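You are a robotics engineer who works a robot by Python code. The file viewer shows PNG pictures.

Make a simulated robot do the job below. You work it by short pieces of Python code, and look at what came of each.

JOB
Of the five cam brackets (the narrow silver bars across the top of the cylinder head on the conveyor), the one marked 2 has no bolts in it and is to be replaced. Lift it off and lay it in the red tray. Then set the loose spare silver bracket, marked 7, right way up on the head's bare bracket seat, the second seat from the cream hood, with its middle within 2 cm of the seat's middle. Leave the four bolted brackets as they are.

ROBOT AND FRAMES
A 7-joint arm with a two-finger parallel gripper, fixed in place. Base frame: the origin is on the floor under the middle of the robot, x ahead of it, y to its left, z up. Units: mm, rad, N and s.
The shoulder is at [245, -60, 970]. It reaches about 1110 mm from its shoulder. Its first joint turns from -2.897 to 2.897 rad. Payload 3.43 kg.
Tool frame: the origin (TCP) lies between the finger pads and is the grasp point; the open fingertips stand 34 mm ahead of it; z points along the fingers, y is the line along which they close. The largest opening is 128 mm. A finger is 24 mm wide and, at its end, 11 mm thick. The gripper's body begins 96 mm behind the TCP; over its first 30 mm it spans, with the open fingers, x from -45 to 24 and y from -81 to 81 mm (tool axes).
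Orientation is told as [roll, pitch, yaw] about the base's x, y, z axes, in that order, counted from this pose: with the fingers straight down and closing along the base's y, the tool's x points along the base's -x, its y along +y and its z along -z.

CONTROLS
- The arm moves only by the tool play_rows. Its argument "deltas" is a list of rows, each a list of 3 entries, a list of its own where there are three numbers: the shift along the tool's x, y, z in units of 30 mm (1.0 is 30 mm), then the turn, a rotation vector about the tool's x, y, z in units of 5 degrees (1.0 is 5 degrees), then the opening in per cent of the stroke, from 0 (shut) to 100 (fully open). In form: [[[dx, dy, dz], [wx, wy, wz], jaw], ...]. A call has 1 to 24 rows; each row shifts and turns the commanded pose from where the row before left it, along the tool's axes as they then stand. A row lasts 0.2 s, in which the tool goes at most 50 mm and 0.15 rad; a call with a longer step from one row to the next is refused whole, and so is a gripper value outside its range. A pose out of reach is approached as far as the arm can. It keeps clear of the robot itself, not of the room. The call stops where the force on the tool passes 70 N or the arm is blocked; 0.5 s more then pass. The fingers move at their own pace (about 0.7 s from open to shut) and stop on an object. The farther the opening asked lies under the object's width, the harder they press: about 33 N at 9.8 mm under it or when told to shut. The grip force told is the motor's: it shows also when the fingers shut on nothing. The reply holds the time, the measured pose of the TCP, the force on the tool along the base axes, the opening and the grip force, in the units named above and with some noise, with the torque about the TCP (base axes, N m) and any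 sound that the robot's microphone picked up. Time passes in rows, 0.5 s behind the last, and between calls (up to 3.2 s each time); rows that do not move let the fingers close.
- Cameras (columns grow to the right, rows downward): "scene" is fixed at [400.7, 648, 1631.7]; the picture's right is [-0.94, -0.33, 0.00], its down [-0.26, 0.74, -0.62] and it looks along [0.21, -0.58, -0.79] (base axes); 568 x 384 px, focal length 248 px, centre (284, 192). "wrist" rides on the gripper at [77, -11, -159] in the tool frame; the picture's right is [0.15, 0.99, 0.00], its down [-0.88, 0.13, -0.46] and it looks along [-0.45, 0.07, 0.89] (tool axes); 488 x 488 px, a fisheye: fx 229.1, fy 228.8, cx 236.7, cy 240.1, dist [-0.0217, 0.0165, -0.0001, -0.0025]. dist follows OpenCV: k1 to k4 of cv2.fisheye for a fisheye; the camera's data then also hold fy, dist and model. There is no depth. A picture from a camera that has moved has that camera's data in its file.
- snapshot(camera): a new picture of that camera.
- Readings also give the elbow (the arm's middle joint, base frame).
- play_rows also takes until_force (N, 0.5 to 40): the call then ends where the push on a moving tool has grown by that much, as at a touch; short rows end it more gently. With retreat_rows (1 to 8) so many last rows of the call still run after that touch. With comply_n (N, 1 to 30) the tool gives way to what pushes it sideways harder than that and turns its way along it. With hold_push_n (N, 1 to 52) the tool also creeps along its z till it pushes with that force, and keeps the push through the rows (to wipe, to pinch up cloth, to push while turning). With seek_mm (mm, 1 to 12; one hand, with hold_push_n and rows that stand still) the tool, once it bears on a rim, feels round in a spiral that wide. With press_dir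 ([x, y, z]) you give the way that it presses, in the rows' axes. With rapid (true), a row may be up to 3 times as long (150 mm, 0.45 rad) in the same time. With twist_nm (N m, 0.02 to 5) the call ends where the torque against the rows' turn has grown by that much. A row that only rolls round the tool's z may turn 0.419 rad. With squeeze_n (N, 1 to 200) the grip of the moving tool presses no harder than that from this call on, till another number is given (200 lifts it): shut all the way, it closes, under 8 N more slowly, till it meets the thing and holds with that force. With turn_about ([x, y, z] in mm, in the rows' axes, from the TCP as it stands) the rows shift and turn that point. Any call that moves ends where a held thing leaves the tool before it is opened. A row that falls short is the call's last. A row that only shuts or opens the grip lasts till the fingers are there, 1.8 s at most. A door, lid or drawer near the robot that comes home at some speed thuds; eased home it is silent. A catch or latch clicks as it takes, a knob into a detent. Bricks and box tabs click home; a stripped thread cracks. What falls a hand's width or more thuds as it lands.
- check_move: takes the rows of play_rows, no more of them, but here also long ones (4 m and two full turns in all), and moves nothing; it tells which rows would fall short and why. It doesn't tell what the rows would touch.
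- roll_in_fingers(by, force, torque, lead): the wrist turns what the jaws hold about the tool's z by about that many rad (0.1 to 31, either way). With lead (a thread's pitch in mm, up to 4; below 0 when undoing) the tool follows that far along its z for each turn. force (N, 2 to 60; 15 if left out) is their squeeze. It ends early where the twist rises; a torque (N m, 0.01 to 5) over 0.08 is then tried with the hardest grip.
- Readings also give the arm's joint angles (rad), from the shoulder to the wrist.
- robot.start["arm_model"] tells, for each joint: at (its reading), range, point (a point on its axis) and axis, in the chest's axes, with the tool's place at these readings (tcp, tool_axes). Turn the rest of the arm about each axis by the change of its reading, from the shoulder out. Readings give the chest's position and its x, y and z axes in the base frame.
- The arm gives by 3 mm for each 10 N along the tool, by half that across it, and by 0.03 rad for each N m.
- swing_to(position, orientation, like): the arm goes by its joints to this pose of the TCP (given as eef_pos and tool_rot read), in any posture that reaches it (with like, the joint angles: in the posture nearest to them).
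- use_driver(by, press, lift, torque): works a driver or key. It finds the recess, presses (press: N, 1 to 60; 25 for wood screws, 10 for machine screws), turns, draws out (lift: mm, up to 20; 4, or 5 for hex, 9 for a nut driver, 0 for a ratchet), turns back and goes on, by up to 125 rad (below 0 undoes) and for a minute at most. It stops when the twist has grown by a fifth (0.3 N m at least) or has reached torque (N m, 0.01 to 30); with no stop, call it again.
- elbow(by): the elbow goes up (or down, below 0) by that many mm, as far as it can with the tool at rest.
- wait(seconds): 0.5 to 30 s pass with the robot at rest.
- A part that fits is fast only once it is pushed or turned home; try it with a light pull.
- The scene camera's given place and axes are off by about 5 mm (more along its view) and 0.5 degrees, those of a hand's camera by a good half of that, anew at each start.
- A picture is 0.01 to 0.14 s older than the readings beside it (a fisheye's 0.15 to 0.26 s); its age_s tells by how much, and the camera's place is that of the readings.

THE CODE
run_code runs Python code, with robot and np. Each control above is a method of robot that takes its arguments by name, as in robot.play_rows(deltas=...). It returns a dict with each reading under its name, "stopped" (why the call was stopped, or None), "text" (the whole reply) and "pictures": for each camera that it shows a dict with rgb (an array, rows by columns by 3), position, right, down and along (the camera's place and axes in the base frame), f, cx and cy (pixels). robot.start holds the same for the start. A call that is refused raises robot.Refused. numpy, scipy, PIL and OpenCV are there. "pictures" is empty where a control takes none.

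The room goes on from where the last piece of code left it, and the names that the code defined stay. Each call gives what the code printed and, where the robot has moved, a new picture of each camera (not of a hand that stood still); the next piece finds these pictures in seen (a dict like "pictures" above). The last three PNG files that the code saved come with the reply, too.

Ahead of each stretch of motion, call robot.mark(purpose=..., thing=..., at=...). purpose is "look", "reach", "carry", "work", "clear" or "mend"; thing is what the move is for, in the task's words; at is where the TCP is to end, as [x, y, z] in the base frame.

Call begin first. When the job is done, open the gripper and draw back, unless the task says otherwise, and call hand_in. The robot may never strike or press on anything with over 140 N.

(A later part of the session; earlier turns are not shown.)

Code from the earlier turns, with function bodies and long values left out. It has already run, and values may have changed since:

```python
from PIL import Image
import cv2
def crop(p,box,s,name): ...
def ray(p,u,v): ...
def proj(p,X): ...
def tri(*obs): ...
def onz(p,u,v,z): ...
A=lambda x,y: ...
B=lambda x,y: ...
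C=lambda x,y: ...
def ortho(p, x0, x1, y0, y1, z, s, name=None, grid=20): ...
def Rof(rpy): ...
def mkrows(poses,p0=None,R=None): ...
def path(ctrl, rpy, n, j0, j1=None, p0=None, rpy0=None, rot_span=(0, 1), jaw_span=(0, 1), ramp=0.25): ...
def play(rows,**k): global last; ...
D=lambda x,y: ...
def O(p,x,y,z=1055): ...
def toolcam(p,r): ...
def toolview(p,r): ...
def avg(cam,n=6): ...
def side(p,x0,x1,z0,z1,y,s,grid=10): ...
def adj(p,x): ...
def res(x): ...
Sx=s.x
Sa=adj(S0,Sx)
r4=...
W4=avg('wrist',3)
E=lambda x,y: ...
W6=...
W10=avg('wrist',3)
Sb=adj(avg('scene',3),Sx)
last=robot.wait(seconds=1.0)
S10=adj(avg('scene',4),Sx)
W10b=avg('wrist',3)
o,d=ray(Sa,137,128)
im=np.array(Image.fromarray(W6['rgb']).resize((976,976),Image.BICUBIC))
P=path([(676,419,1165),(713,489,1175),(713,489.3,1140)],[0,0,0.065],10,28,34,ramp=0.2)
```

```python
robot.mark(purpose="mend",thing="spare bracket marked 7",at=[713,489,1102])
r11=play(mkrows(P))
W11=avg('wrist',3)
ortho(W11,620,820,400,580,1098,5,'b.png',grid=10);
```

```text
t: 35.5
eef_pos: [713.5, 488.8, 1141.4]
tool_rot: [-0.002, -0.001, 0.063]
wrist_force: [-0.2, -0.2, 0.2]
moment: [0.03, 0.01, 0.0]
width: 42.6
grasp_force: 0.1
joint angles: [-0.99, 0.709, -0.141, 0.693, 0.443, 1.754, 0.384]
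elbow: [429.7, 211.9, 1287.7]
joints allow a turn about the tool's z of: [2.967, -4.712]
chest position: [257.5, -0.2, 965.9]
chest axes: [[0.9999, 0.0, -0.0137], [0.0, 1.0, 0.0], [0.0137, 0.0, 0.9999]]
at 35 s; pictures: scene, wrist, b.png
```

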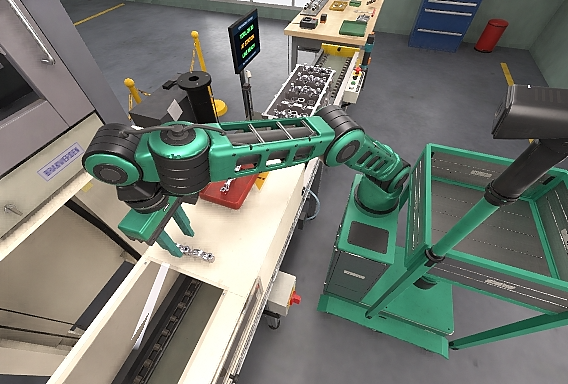

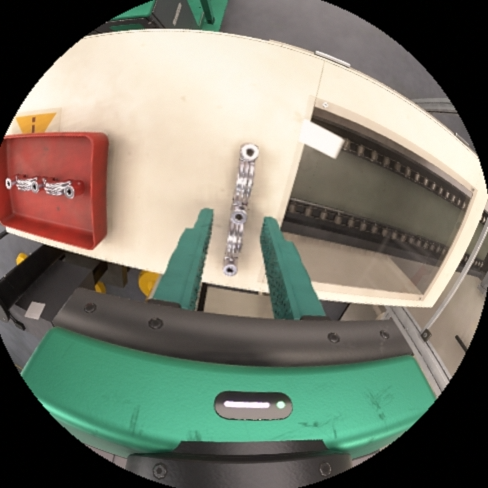

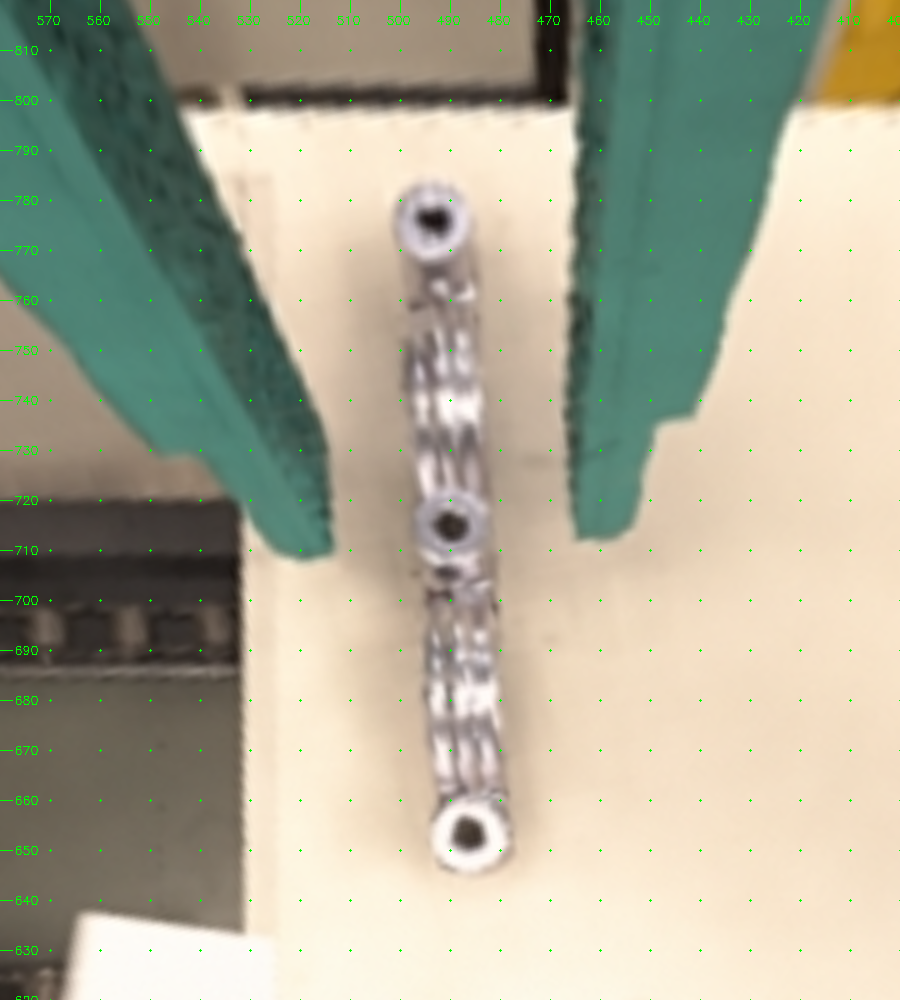

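```python
robot.mark(purpose="reach",thing="spare bracket marked 7",at=[715,489.5,1102])
r12=play(mkrows(path([(715,489.5,1122),(715,489.5,1102)],[-0.001,-0.001,0.061],6,34,28)))
W12=avg('wrist',3)
ortho(W12,620,820,400,580,1098,5,'b.png',grid=10);
```

```text
t: 37.1
eef_pos: [713.9, 489.5, 1101.3]
tool_rot: [-0.002, 0.004, 0.065]
wrist_force: [-0.4, 0.2, -0.4]
moment: [-0.01, -0.02, 0.01]
width: 36.6
grasp_force: 0.0
joint angles: [-0.969, 0.688, -0.063, 0.826, 0.503, 1.634, 0.356]
elbow: [430.2, 203.8, 1295.4]
joints allow a turn about the tool's z of: [3.316, -4.887]
chest position: [257.5, -0.1, 965.9]
chest axes: [[0.9999, 0.0, -0.0137], [0.0, 1.0, 0.0], [0.0137, 0.0, 0.9999]]
at 37 s; pictures: scene, wrist, b.png
```

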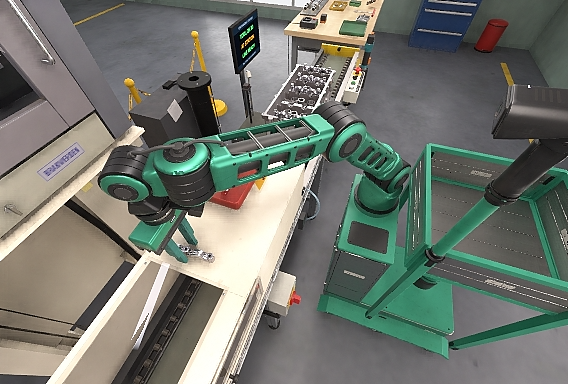

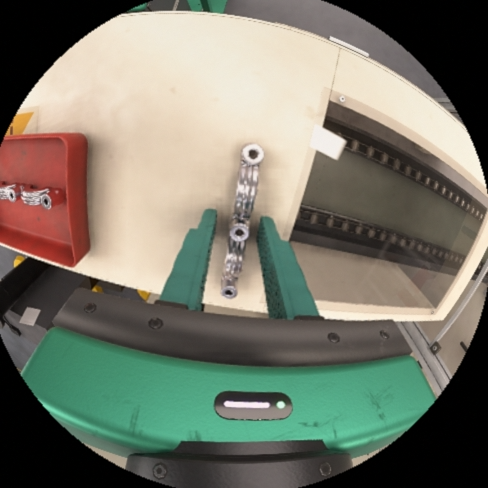

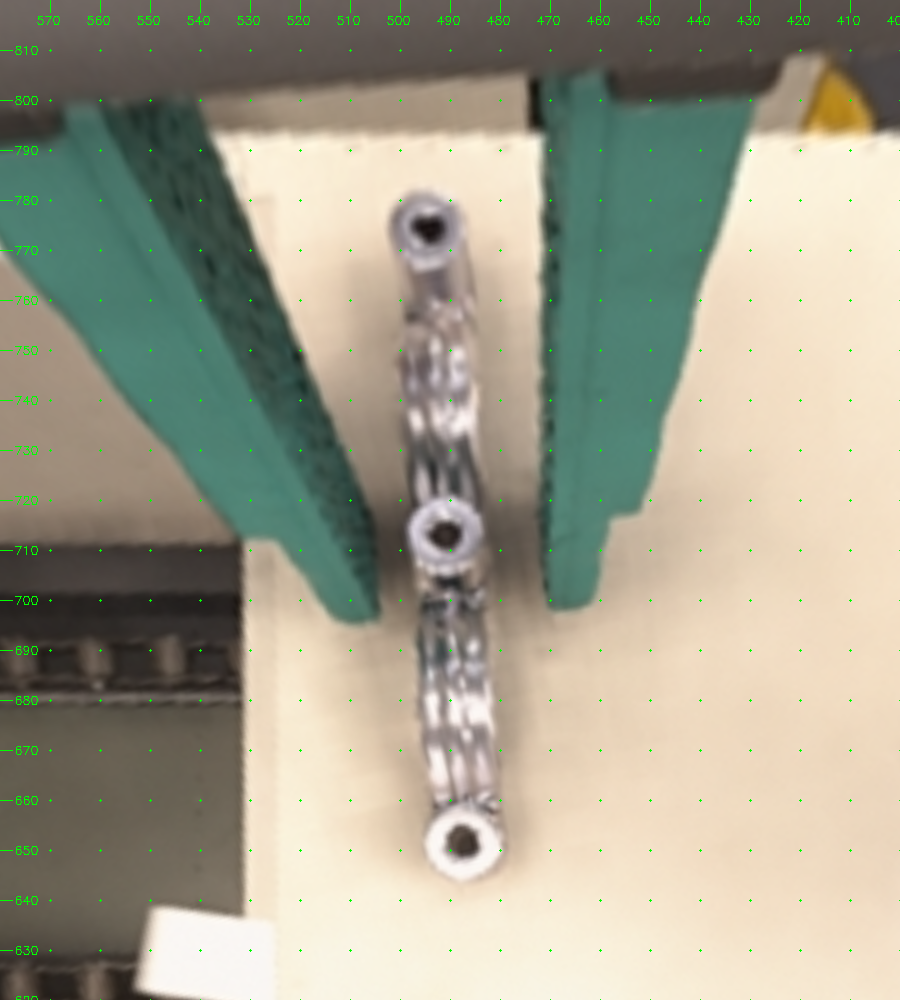

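```python
r13=play([[[0,0.04,0],[0,0,0],20],[[0,0,0],[0,0,0],0],[[0,0,0],[0,0,0],0]])
if 12<r13['width']<19 and r13['grasp_force']>20:
    robot.mark(purpose="carry",thing="spare bracket marked 7",at=[679.6,-281,1050])
    p0=np.array(last['eef_pos'])
    r14=play(mkrows(path([p0+[0,0,25],p0+[-2,-8,45]],last['tool_rot'],5,0,ramp=0.3)))
W14=avg('wrist',3)
Image.fromarray(np.hstack([np.array(Image.fromarray(p['rgb']).crop((190,125,300,315)).resize((550,950),Image.BICUBIC)) for p in(W4,W14)])).save('a.png')
```

```text
t: 37.9
eef_pos: [713.4, 491.0, 1100.9]
tool_rot: [-0.002, 0.006, 0.065]
wrist_force: [-0.1, -0.2, 3.6]
mean force: [-0.21, -0.07, 1.47]
moment: [0.01, 0.24, 0.0]
width: 15.4
grasp_force: 33.3
joint angles: [-0.969, 0.691, -0.063, 0.82, 0.501, 1.637, 0.358]
elbow: [431.1, 202.8, 1294.5]
joints allow a turn about the tool's z of: [3.316, -4.887]
chest position: [257.5, -0.2, 965.9]
chest axes: [[0.9999, 0.0, -0.0137], [0.0, 1.0, 0.0], [0.0137, 0.0, 0.9999]]
t: 39.2
eef_pos: [713.6, 482.3, 1146.7]
tool_rot: [-0.002, 0.006, 0.065]
wrist_force: [-0.2, 1.1, -1.1]
moment: [-0.03, -0.04, 0.0]
width: 15.4
grasp_force: 32.7
joint angles: [-0.983, 0.696, -0.14, 0.7, 0.433, 1.765, 0.387]
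elbow: [429.2, 205.4, 1293.3]
joints allow a turn about the tool's z of: [2.967, -4.712]
chest position: [257.5, -0.2, 965.9]
chest axes: [[0.9999, 0.0, -0.0137], [0.0, 1.0, 0.0], [0.0137, 0.0, 0.9999]]
at 39 s; pictures: scene, wrist, a.png
```

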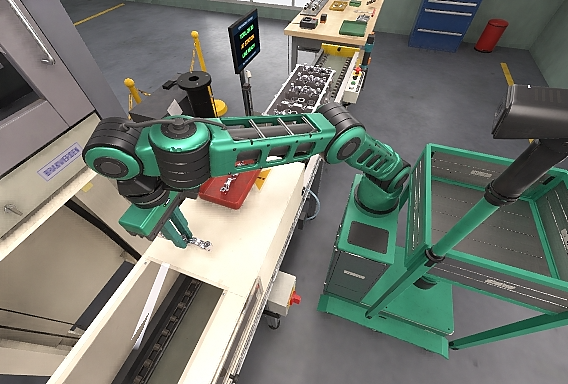

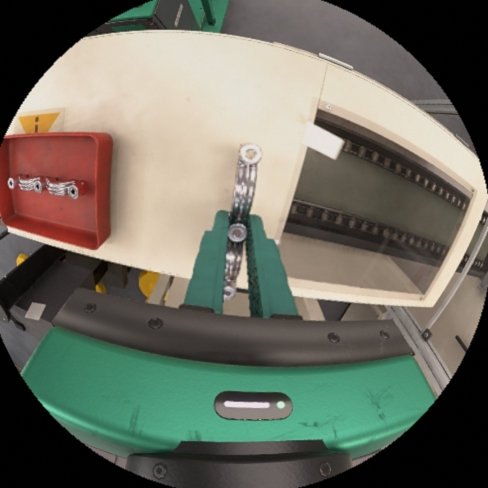

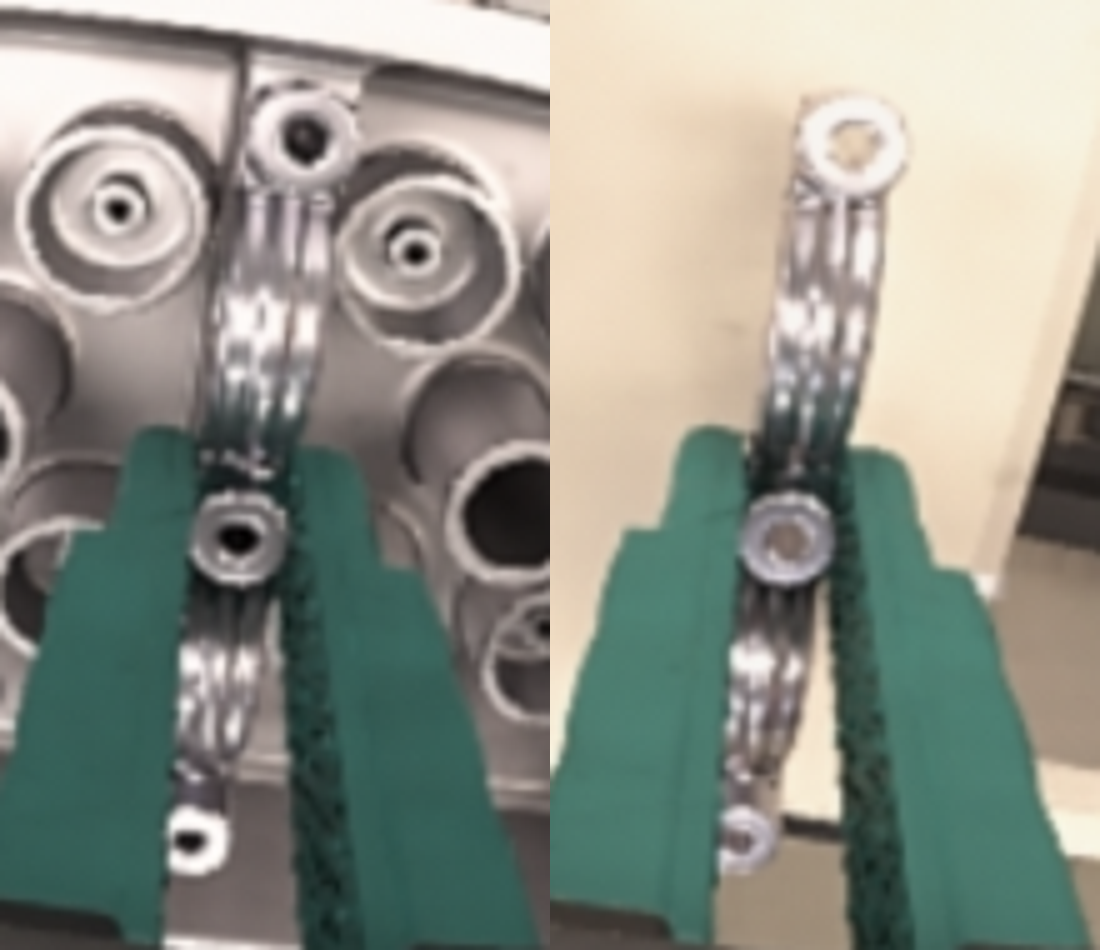

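```python
P=path([(705,440,1215),(680,-130,1215),(679.5,-243,1128)],[-0.001,-0.002,0.001],24,0,ramp=0.25)
rows=mkrows(P);print(np.array([p[0] for p in P]).round().tolist(),max(np.linalg.norm(r[0])*30 for r in rows))
c=robot.check_move(deltas=rows);print(c['text'])
if 'every row is in reach' in c['text']:
    robot.mark(purpose="carry",thing="spare bracket marked 7",at=[679.5,-281,1050])
    r15=play(rows)
    r15=last=robot.wait(seconds=0.5);print(last['eef_pos'],last['tool_rot'])
    W15=avg('wrist',3)
    crop(W15,(130,110,330,310),5,'a.png')
    ortho(W15,580,800,-400,-160,1021,4.5,'b.png',grid=10)
```

```text
[[713.0, 480.0, 1149.0], [712.0, 473.0, 1156.0], [711.0, 457.0, 1164.0], [709.0, 434.0, 1172.0], [707.0, 404.0, 1179.0], [705.0, 367.0, 1185.0], [702.0, 326.0, 1189.0], [700.0, 285.0, 1193.0], [698.0, 243.0, 1195.0], [696.0, 202.0, 1196.0], [694.0, 161.0, 1196.0], [692.0, 119.0, 1195.0], [690.0, 78.0, 1193.0], [689.0, 37.0, 1191.0], [687.0, -4.0, 1188.0], [685.0, -46.0, 1183.0], [684.0, -86.0, 1177.0], [682.0, -127.0, 1170.0], [681.0, -164.0, 1161.0], [680.0, -194.0, 1152.0], [680.0, -216.0, 1144.0], [680.0, -232.0, 1136.0], [680.0, -240.0, 1130.0], [680.0, -243.0, 1128.0]] 41.38756019627154
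every row is in reach
t: 45.2
eef_pos: [674.7, -243.8, 1126.6]
tool_rot: [0.0, -0.006, -0.002]
wrist_force: [-0.4, 1.1, -0.3]
moment: [0.02, -0.02, 0.0]
width: 15.4
grasp_force: 33.1
joint angles: [0.321, 0.007, -0.108, 1.761, -0.044, 1.354, -0.384]
elbow: [287.2, -76.9, 1424.2]
joints allow a turn about the tool's z of: [3.316, -2.618]
chest position: [257.5, -0.2, 965.8]
chest axes: [[0.9999, 0.0, -0.0137], [0.0, 1.0, 0.0], [0.0137, 0.0, 0.9999]]
[675.1, -242.7, 1126.2] [0.0, -0.006, -0.003]
at 46 s; pictures: scene, wrist, a.png, b.png
```

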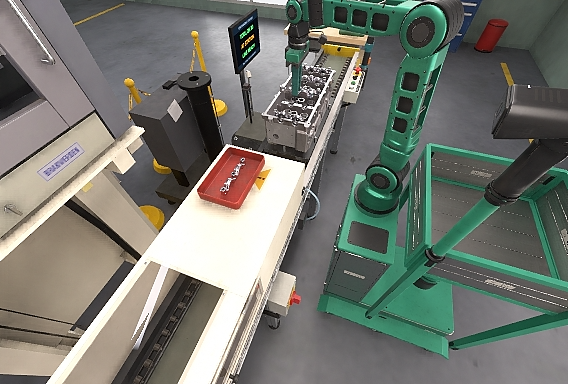

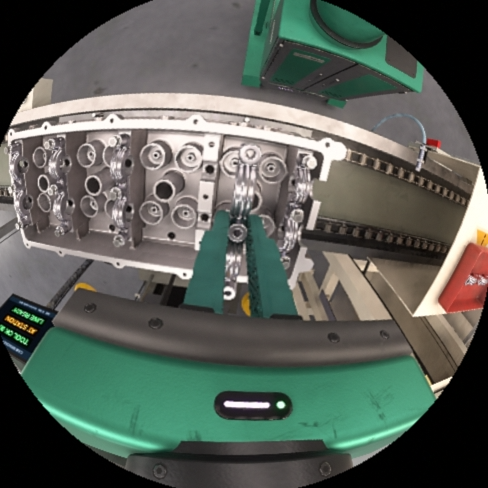

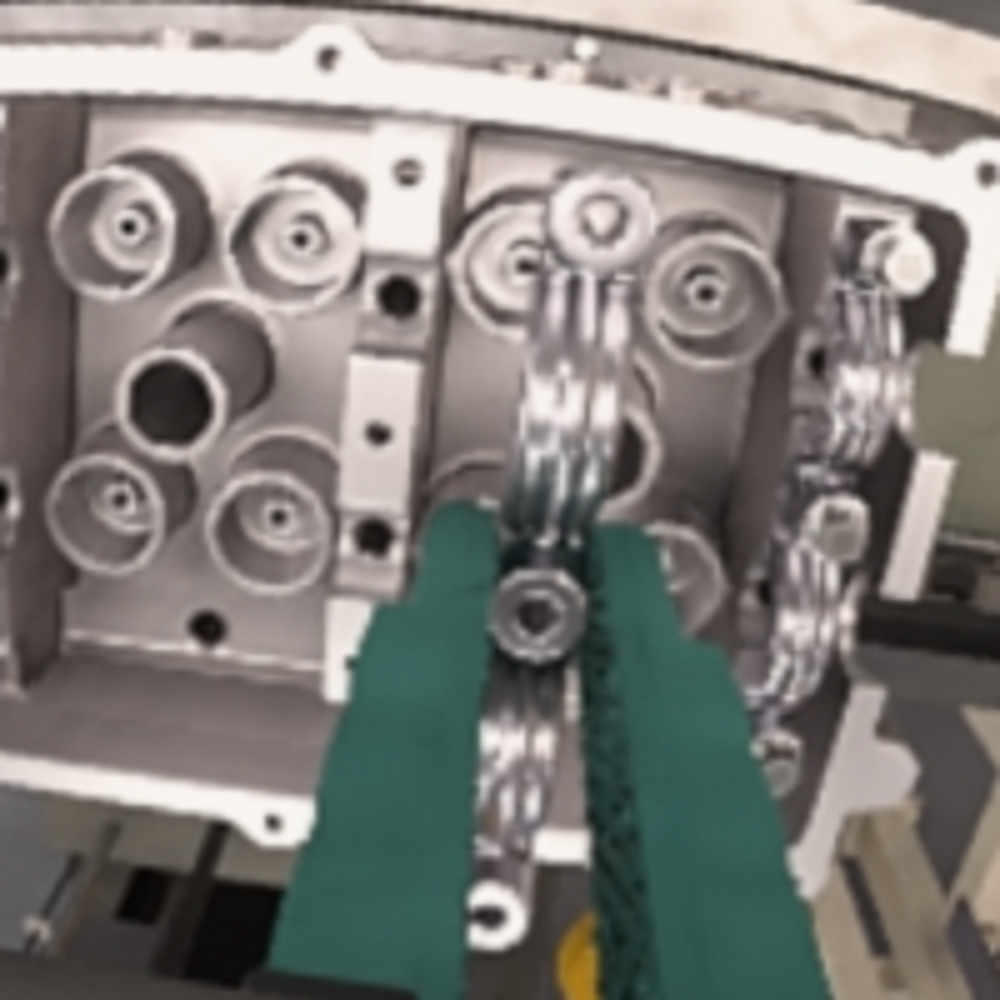

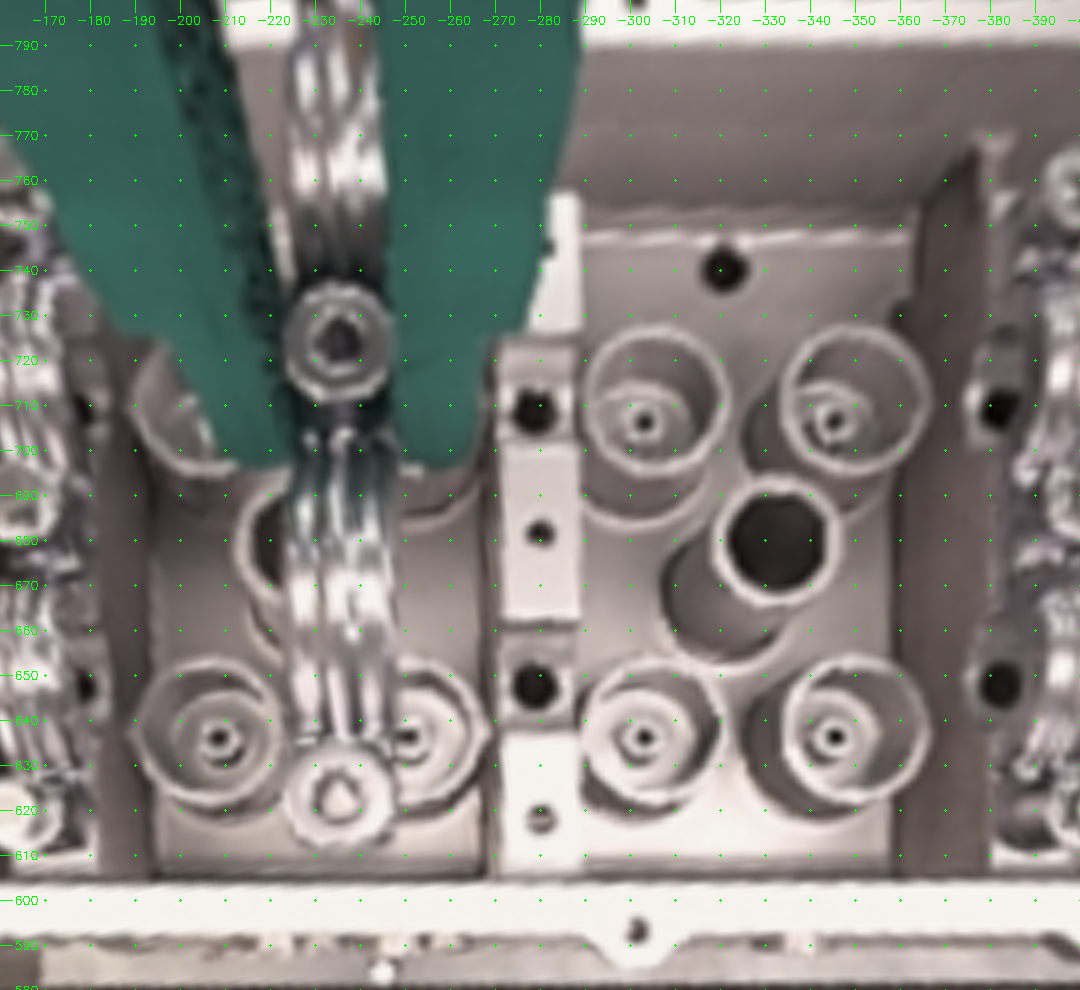

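```python
r16=play(mkrows(path([(679.5,-280.5,1105),(679.5,-280.7,1085),(679.5,-280.7,1064)],[-0.001,-0.002,0.0],9,0)))
r16=last=robot.wait(seconds=0.5);print(last['eef_pos'],last['tool_rot'])
W16=avg('wrist',3)
Image.fromarray(np.hstack([np.array(Image.fromarray(p['rgb']).crop((150,105,330,315)).resize((720,840),Image.BICUBIC)) for p in(W4,W16)])).save('a.png')
Image.fromarray(np.hstack([ortho(p,580,760,-360,-200,1018,4.5,grid=10) for p in(W4,W16)])).save('b.png')
print(W4['position'],W16['position'],r4['eef_pos'])
for p,r in((W4,r4),(W16,r16)): print([onz(p,u,v,r['eef_pos'][2]-4).round(1) for u,v in((250.3,152.5),(237.3,232.2),(227.3,292.7))])
```

```text
t: 47.9
eef_pos: [679.8, -281.3, 1065.3]
tool_rot: [0.0, -0.006, -0.002]
wrist_force: [0.2, -0.4, -1.0]
moment: [-0.01, 0.03, -0.02]
width: 15.4
grasp_force: 33.3
joint angles: [0.358, 0.077, -0.15, 1.834, -0.061, 1.211, -0.449]
elbow: [313.2, -92.0, 1419.6]
joints allow a turn about the tool's z of: [3.491, -2.618]
chest position: [257.5, -0.2, 965.8]
chest axes: [[0.9999, 0.0, -0.0138], [0.0, 1.0, 0.0], [0.0138, 0.0, 0.9999]]
[679.8, -281.4, 1065.3] [0.0, -0.006, -0.002]
[ 604.3 -293.6 1209.5] [ 603.7 -291.8 1224.2] [679.6, -280.9, 1049.9]
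[array([ 618.1, -282.1, 1045.9]), array([ 681.1, -281.9, 1045.9]), array([ 744.2, -281.9, 1045.9])]
[array([ 617.9, -280.5, 1061.3]), array([ 680.7, -280.4, 1061.3]), array([ 743.8, -280.5, 1061.3])]
at 48 s; pictures: scene, wrist, a.png, b.png
```

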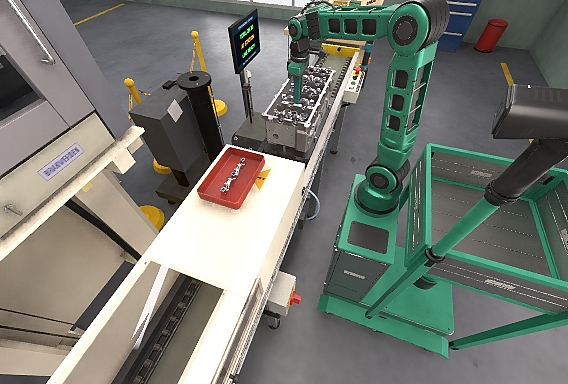

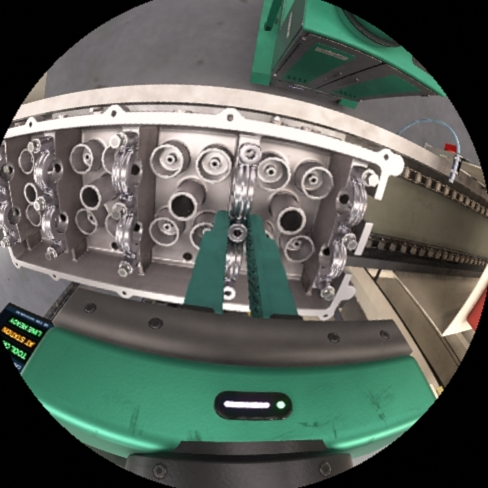

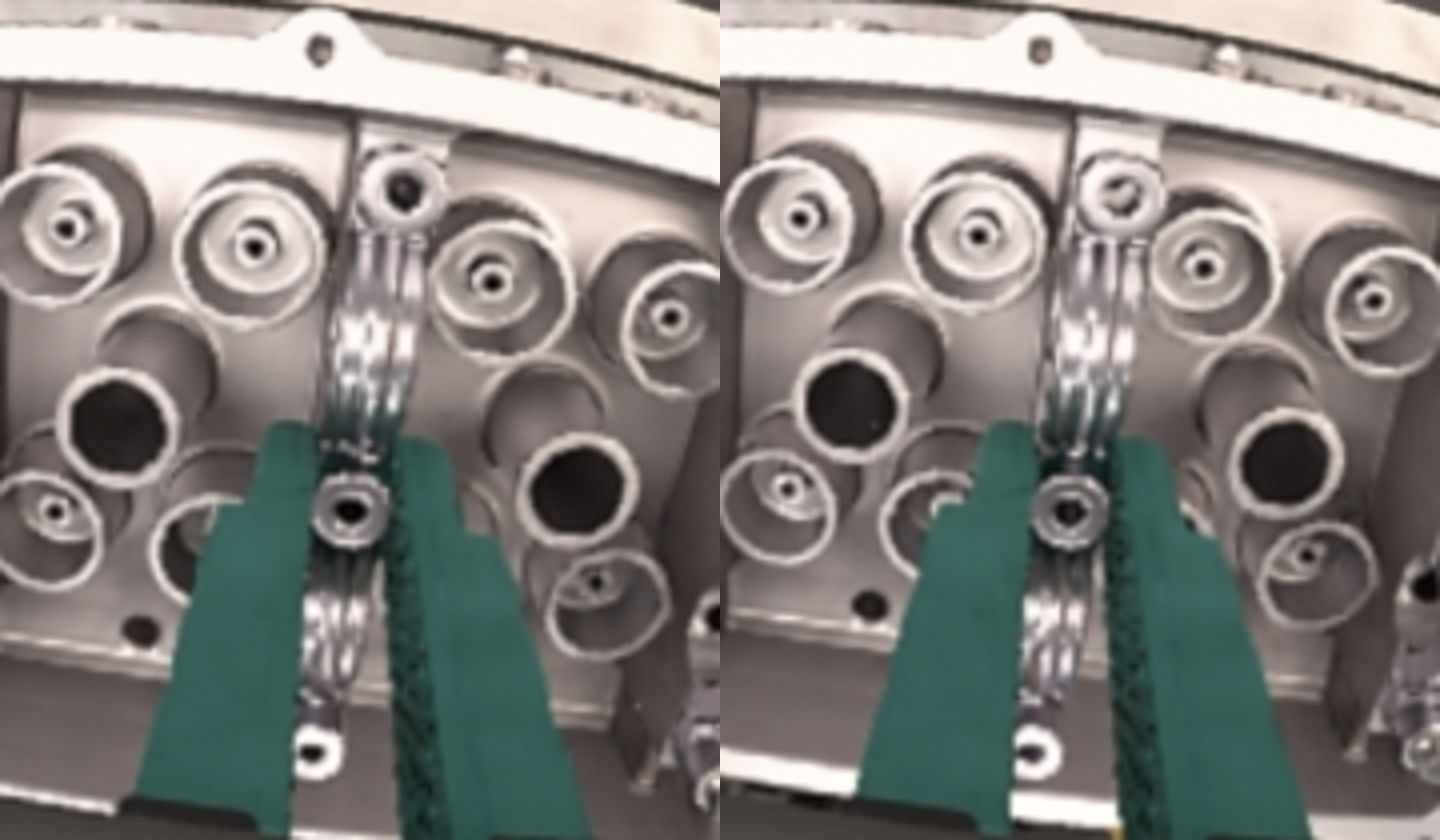

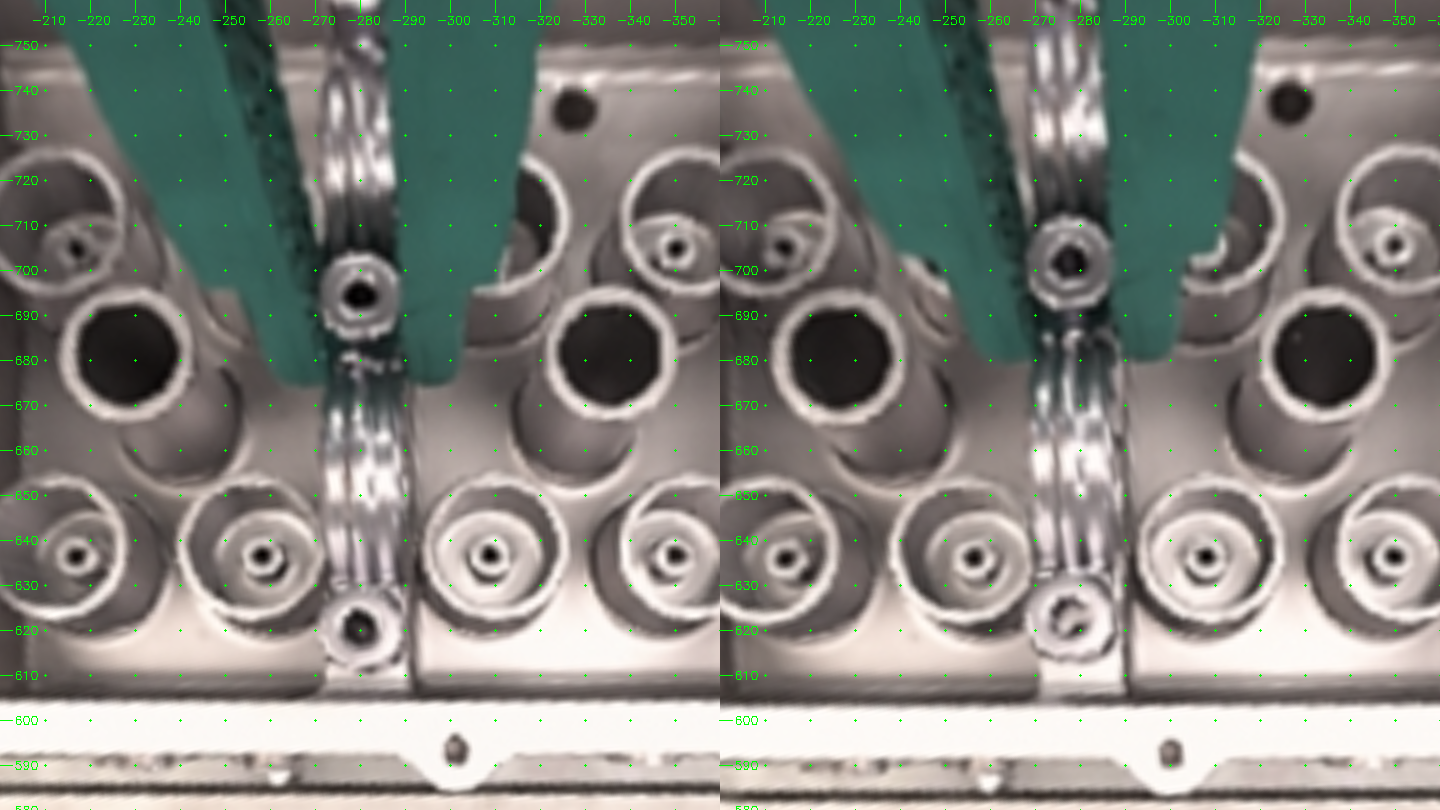

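```python
p0=np.array(last['eef_pos'])
r17=play(mkrows(path([p0+[0,0,-24]],[0,-0.004,-0.002],9,0,ramp=0,rot_span=(0,0.4))),until_force=4)
W17=avg('wrist',3)
Image.fromarray(np.hstack([np.array(Image.fromarray(p['rgb']).crop((150,105,330,315)).resize((720,840),Image.BICUBIC)) for p in(W4,W17)])).save('a.png')
```

```text
t: 50.1
eef_pos: [679.4, -281.2, 1053.7]
tool_rot: [-0.002, 0.0, 0.0]
wrist_force: [-0.3, 0.0, -0.1]
moment: [0.04, 0.08, -0.02]
width: 15.4
grasp_force: 33.0
joint angles: [0.353, 0.087, -0.152, 1.854, -0.051, 1.19, -0.461]
elbow: [316.5, -92.1, 1423.9]
joints allow a turn about the tool's z of: [3.491, -2.618]
chest position: [257.5, -0.2, 965.9]
chest axes: [[0.9999, 0.0, -0.0137], [0.0, 1.0, 0.0], [0.0137, 0.0, 0.9999]]
stopped in row 6: the force on the tool changed by as much as was asked; the commanded pose now lies on the row's line, as far along as the tool got
at 50 s; pictures: scene, wrist, a.png
```

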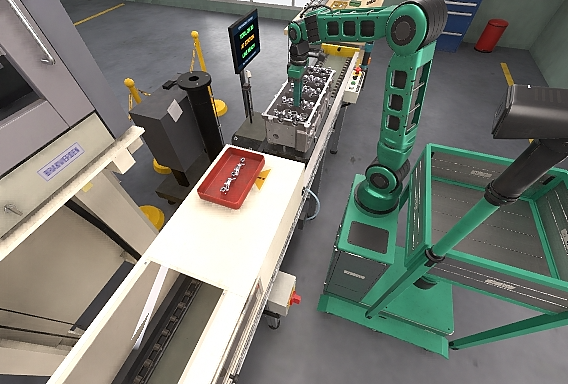

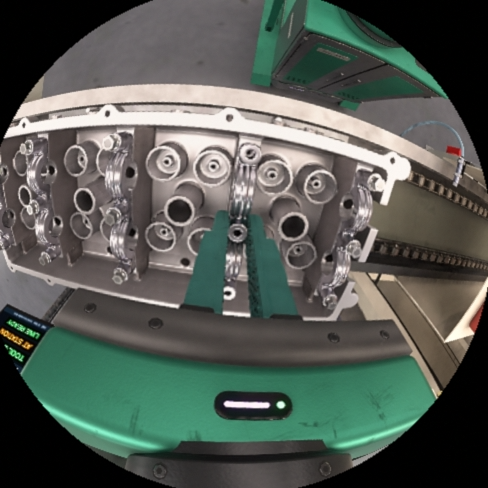

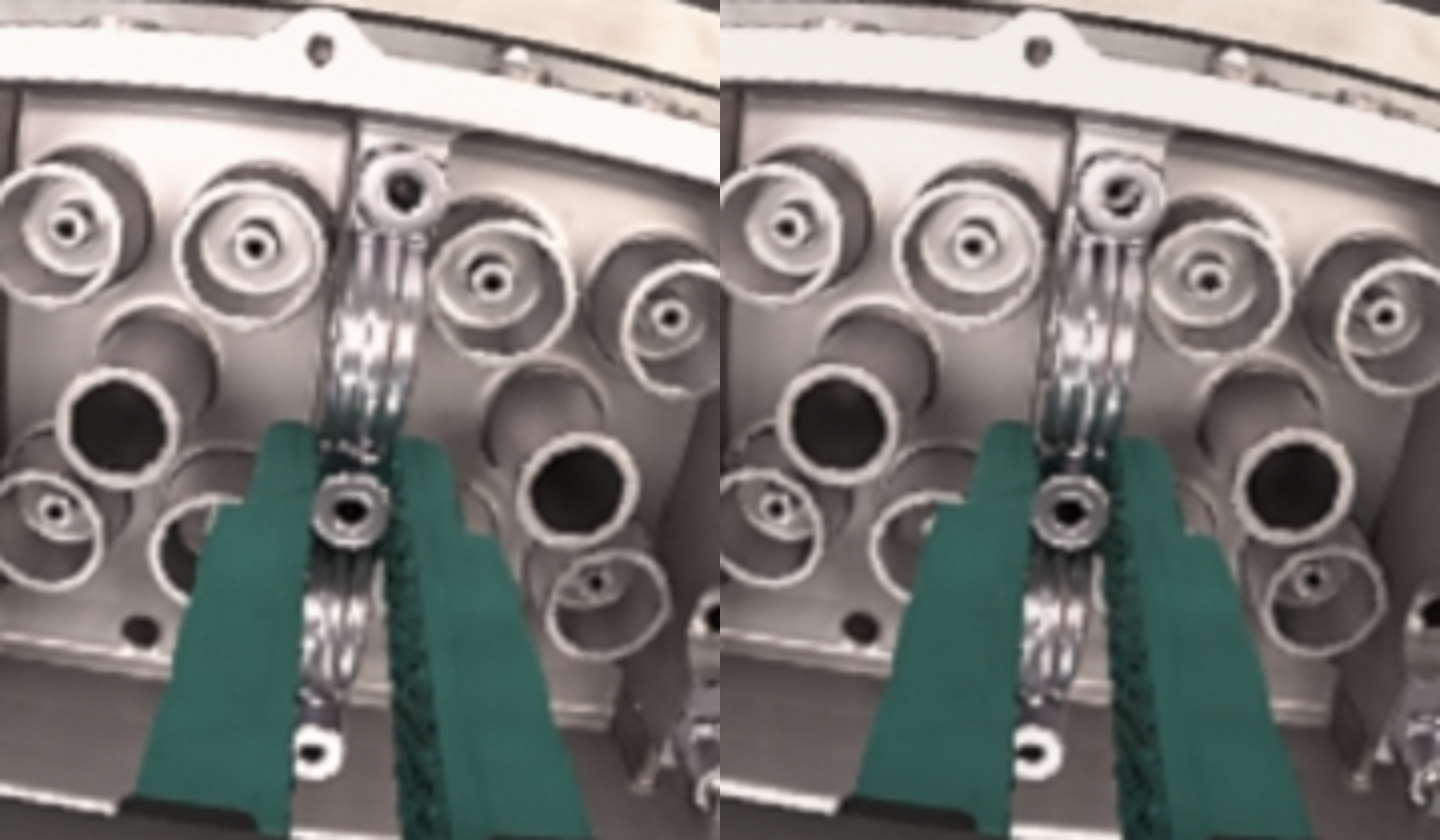

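```python
robot.mark(purpose="clear",thing="spare bracket marked 7",at=[672,-268,1190])
p0=np.array(last['eef_pos']);Rn=Rof(last['tool_rot'])
P=[(p0,Rn,32)]+path([p0+[0,0,60],p0+[0,0,100],(672,-268,1190)],last['tool_rot'],10,32,100,jaw_span=(0.35,1),ramp=0.3)
r18=play(mkrows(P))
r18=last=robot.wait(seconds=2);print(last['text'])
W18=avg('wrist',3);S18=adj(avg('scene',3),Sx)
ortho(W18,580,800,-420,-140,1046,4.5,'a.png',grid=10)
crop(S18,(180,55,350,225),6,'b.png');crop(W18,(20,110,340,290),5,'c.png')
```

```text
t: 53.2
eef_pos: [671.4, -266.8, 1189.1]
tool_rot: [-0.005, 0.0, 0.004]
wrist_force: [-0.9, 0.7, 0.2]
moment: [0.0, -0.01, -0.01]
width: 127.6
grasp_force: 0.0
joint angles: [0.344, 0.019, -0.138, 1.595, -0.063, 1.513, -0.422]
elbow: [291.8, -83.9, 1425.2]
joints allow a turn about the tool's z of: [4.538, -3.665]
chest position: [257.5, -0.2, 965.9]
chest axes: [[0.9999, 0.0, -0.0137], [0.0, 1.0, 0.0], [0.0137, 0.0, 0.9999]]
t: 55.2
eef_pos: [671.9, -267.1, 1188.8]
tool_rot: [-0.005, 0.0, 0.002]
wrist_force: [0.5, -0.1, 0.1]
mean force: [0.09, 0.04, 0.13]
moment: [0.03, 0.03, 0.03]
width: 127.6
grasp_force: 0.1
joint angles: [0.346, 0.021, -0.138, 1.593, -0.065, 1.513, -0.421]
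elbow: [291.8, -83.9, 1425.2]
chest position: [257.5, -0.2, 965.9]
chest axes: [[0.9999, 0.0, -0.0137], [0.0, 1.0, 0.0], [0.0137, 0.0, 0.9999]]
at 55 s; pictures: scene, wrist, a.png, b.png, c.png
```

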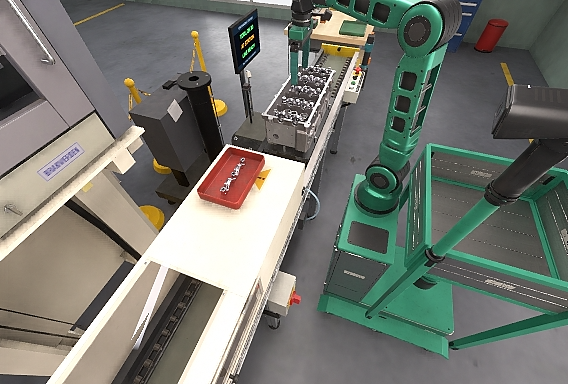

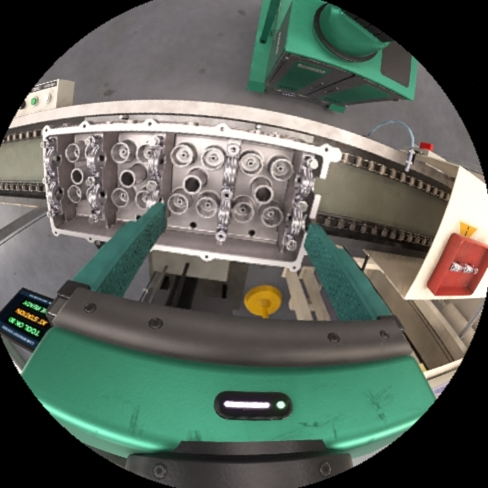

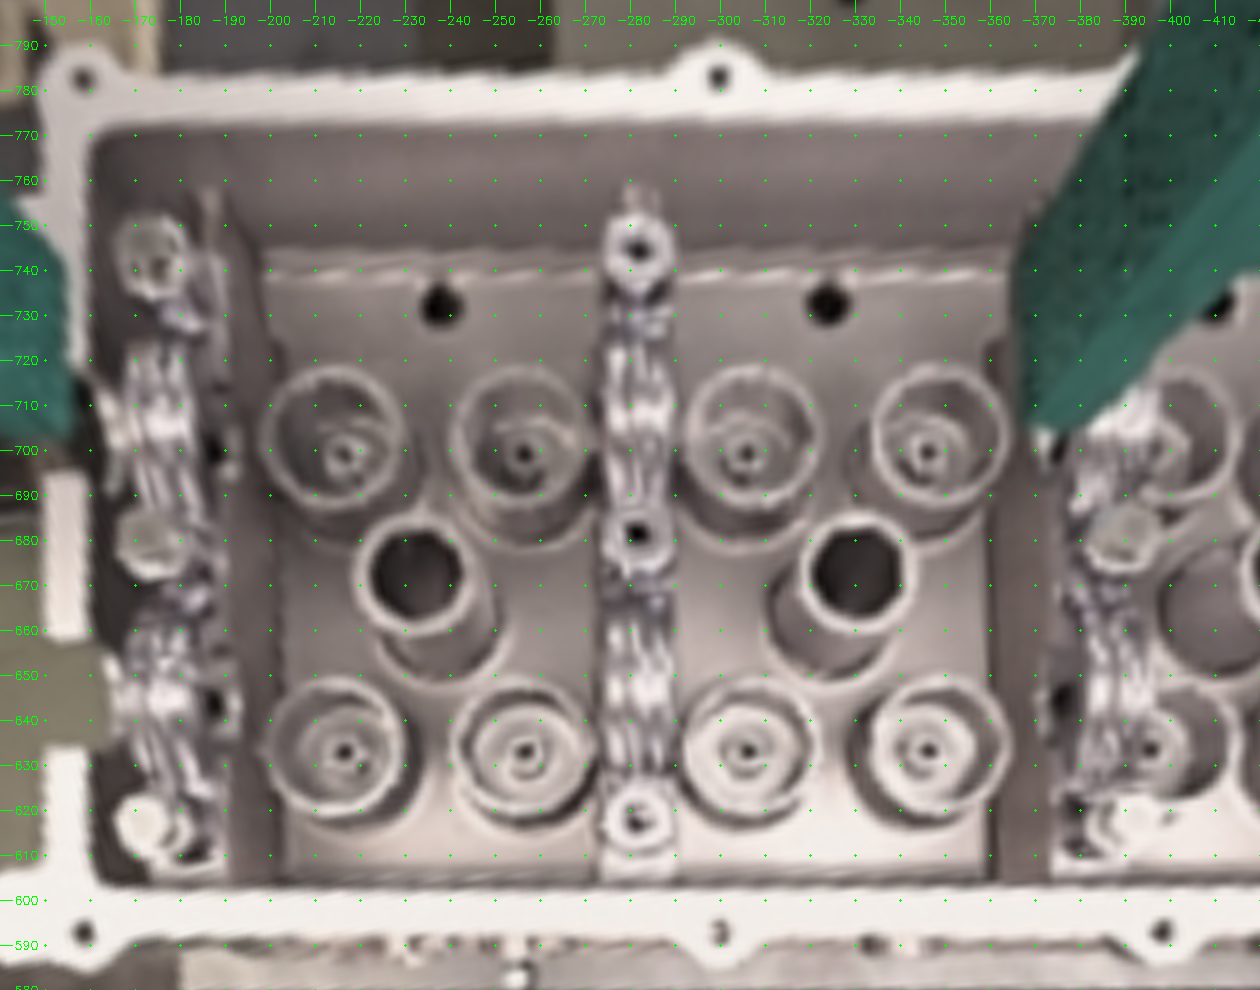

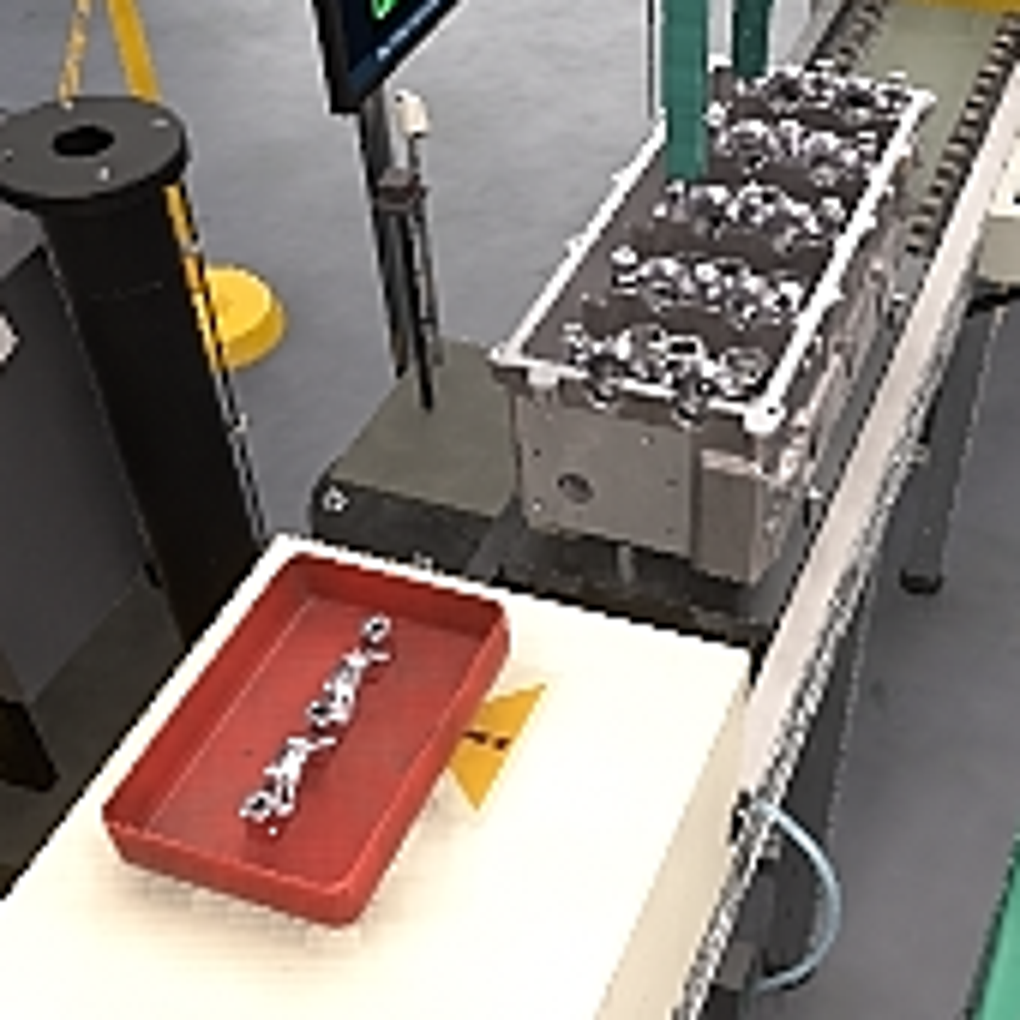

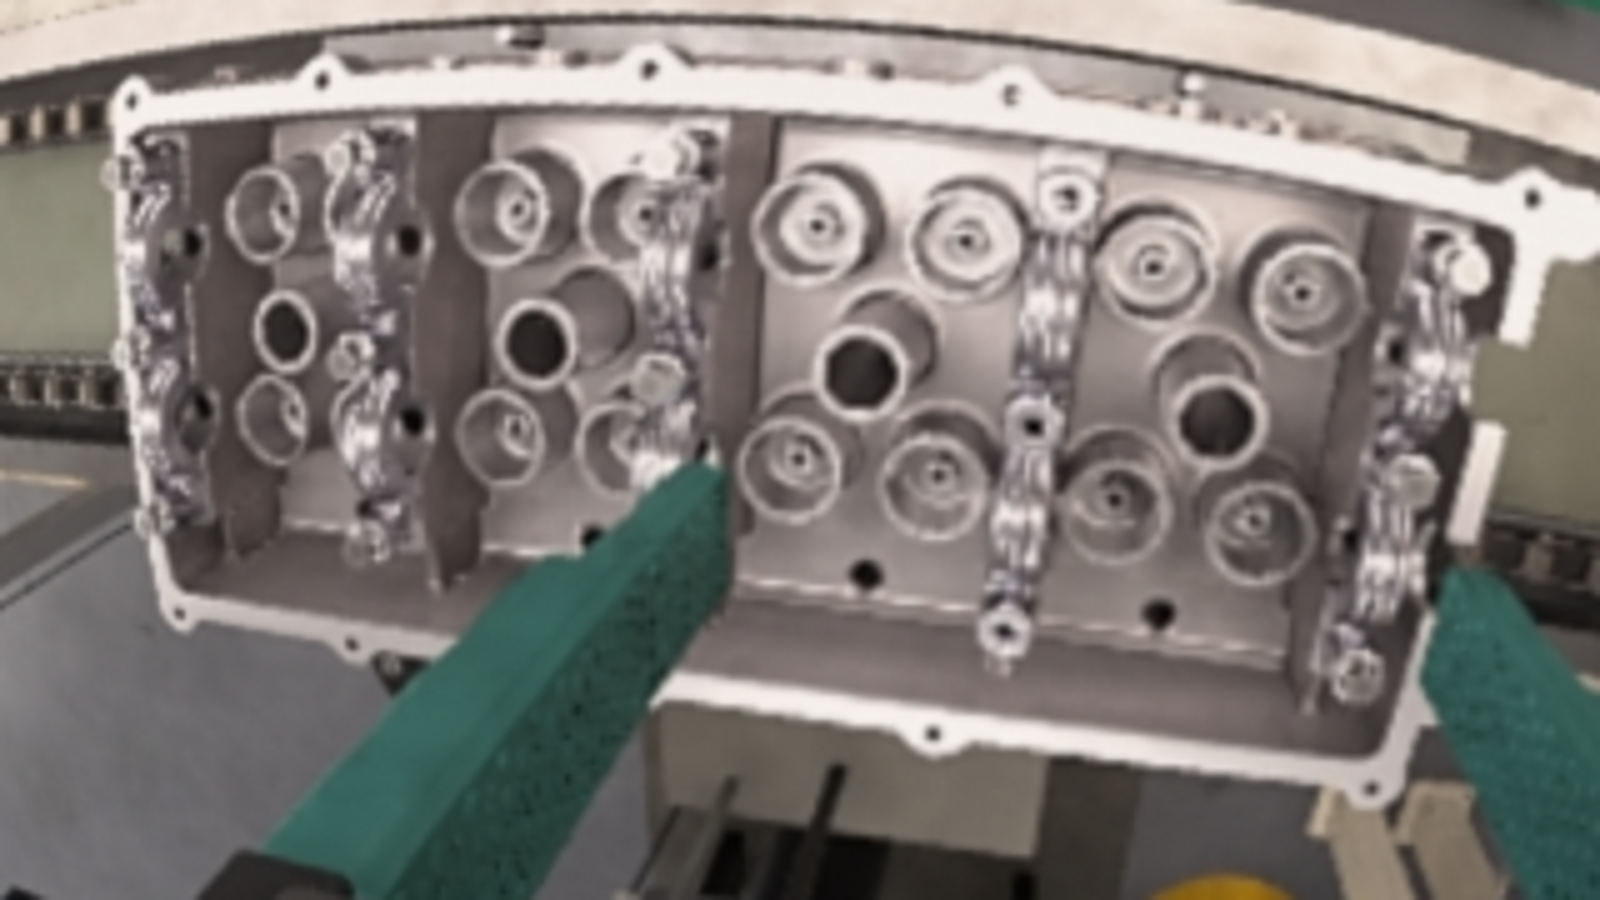

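Request:
hand_in()

```text
Handed in.
```

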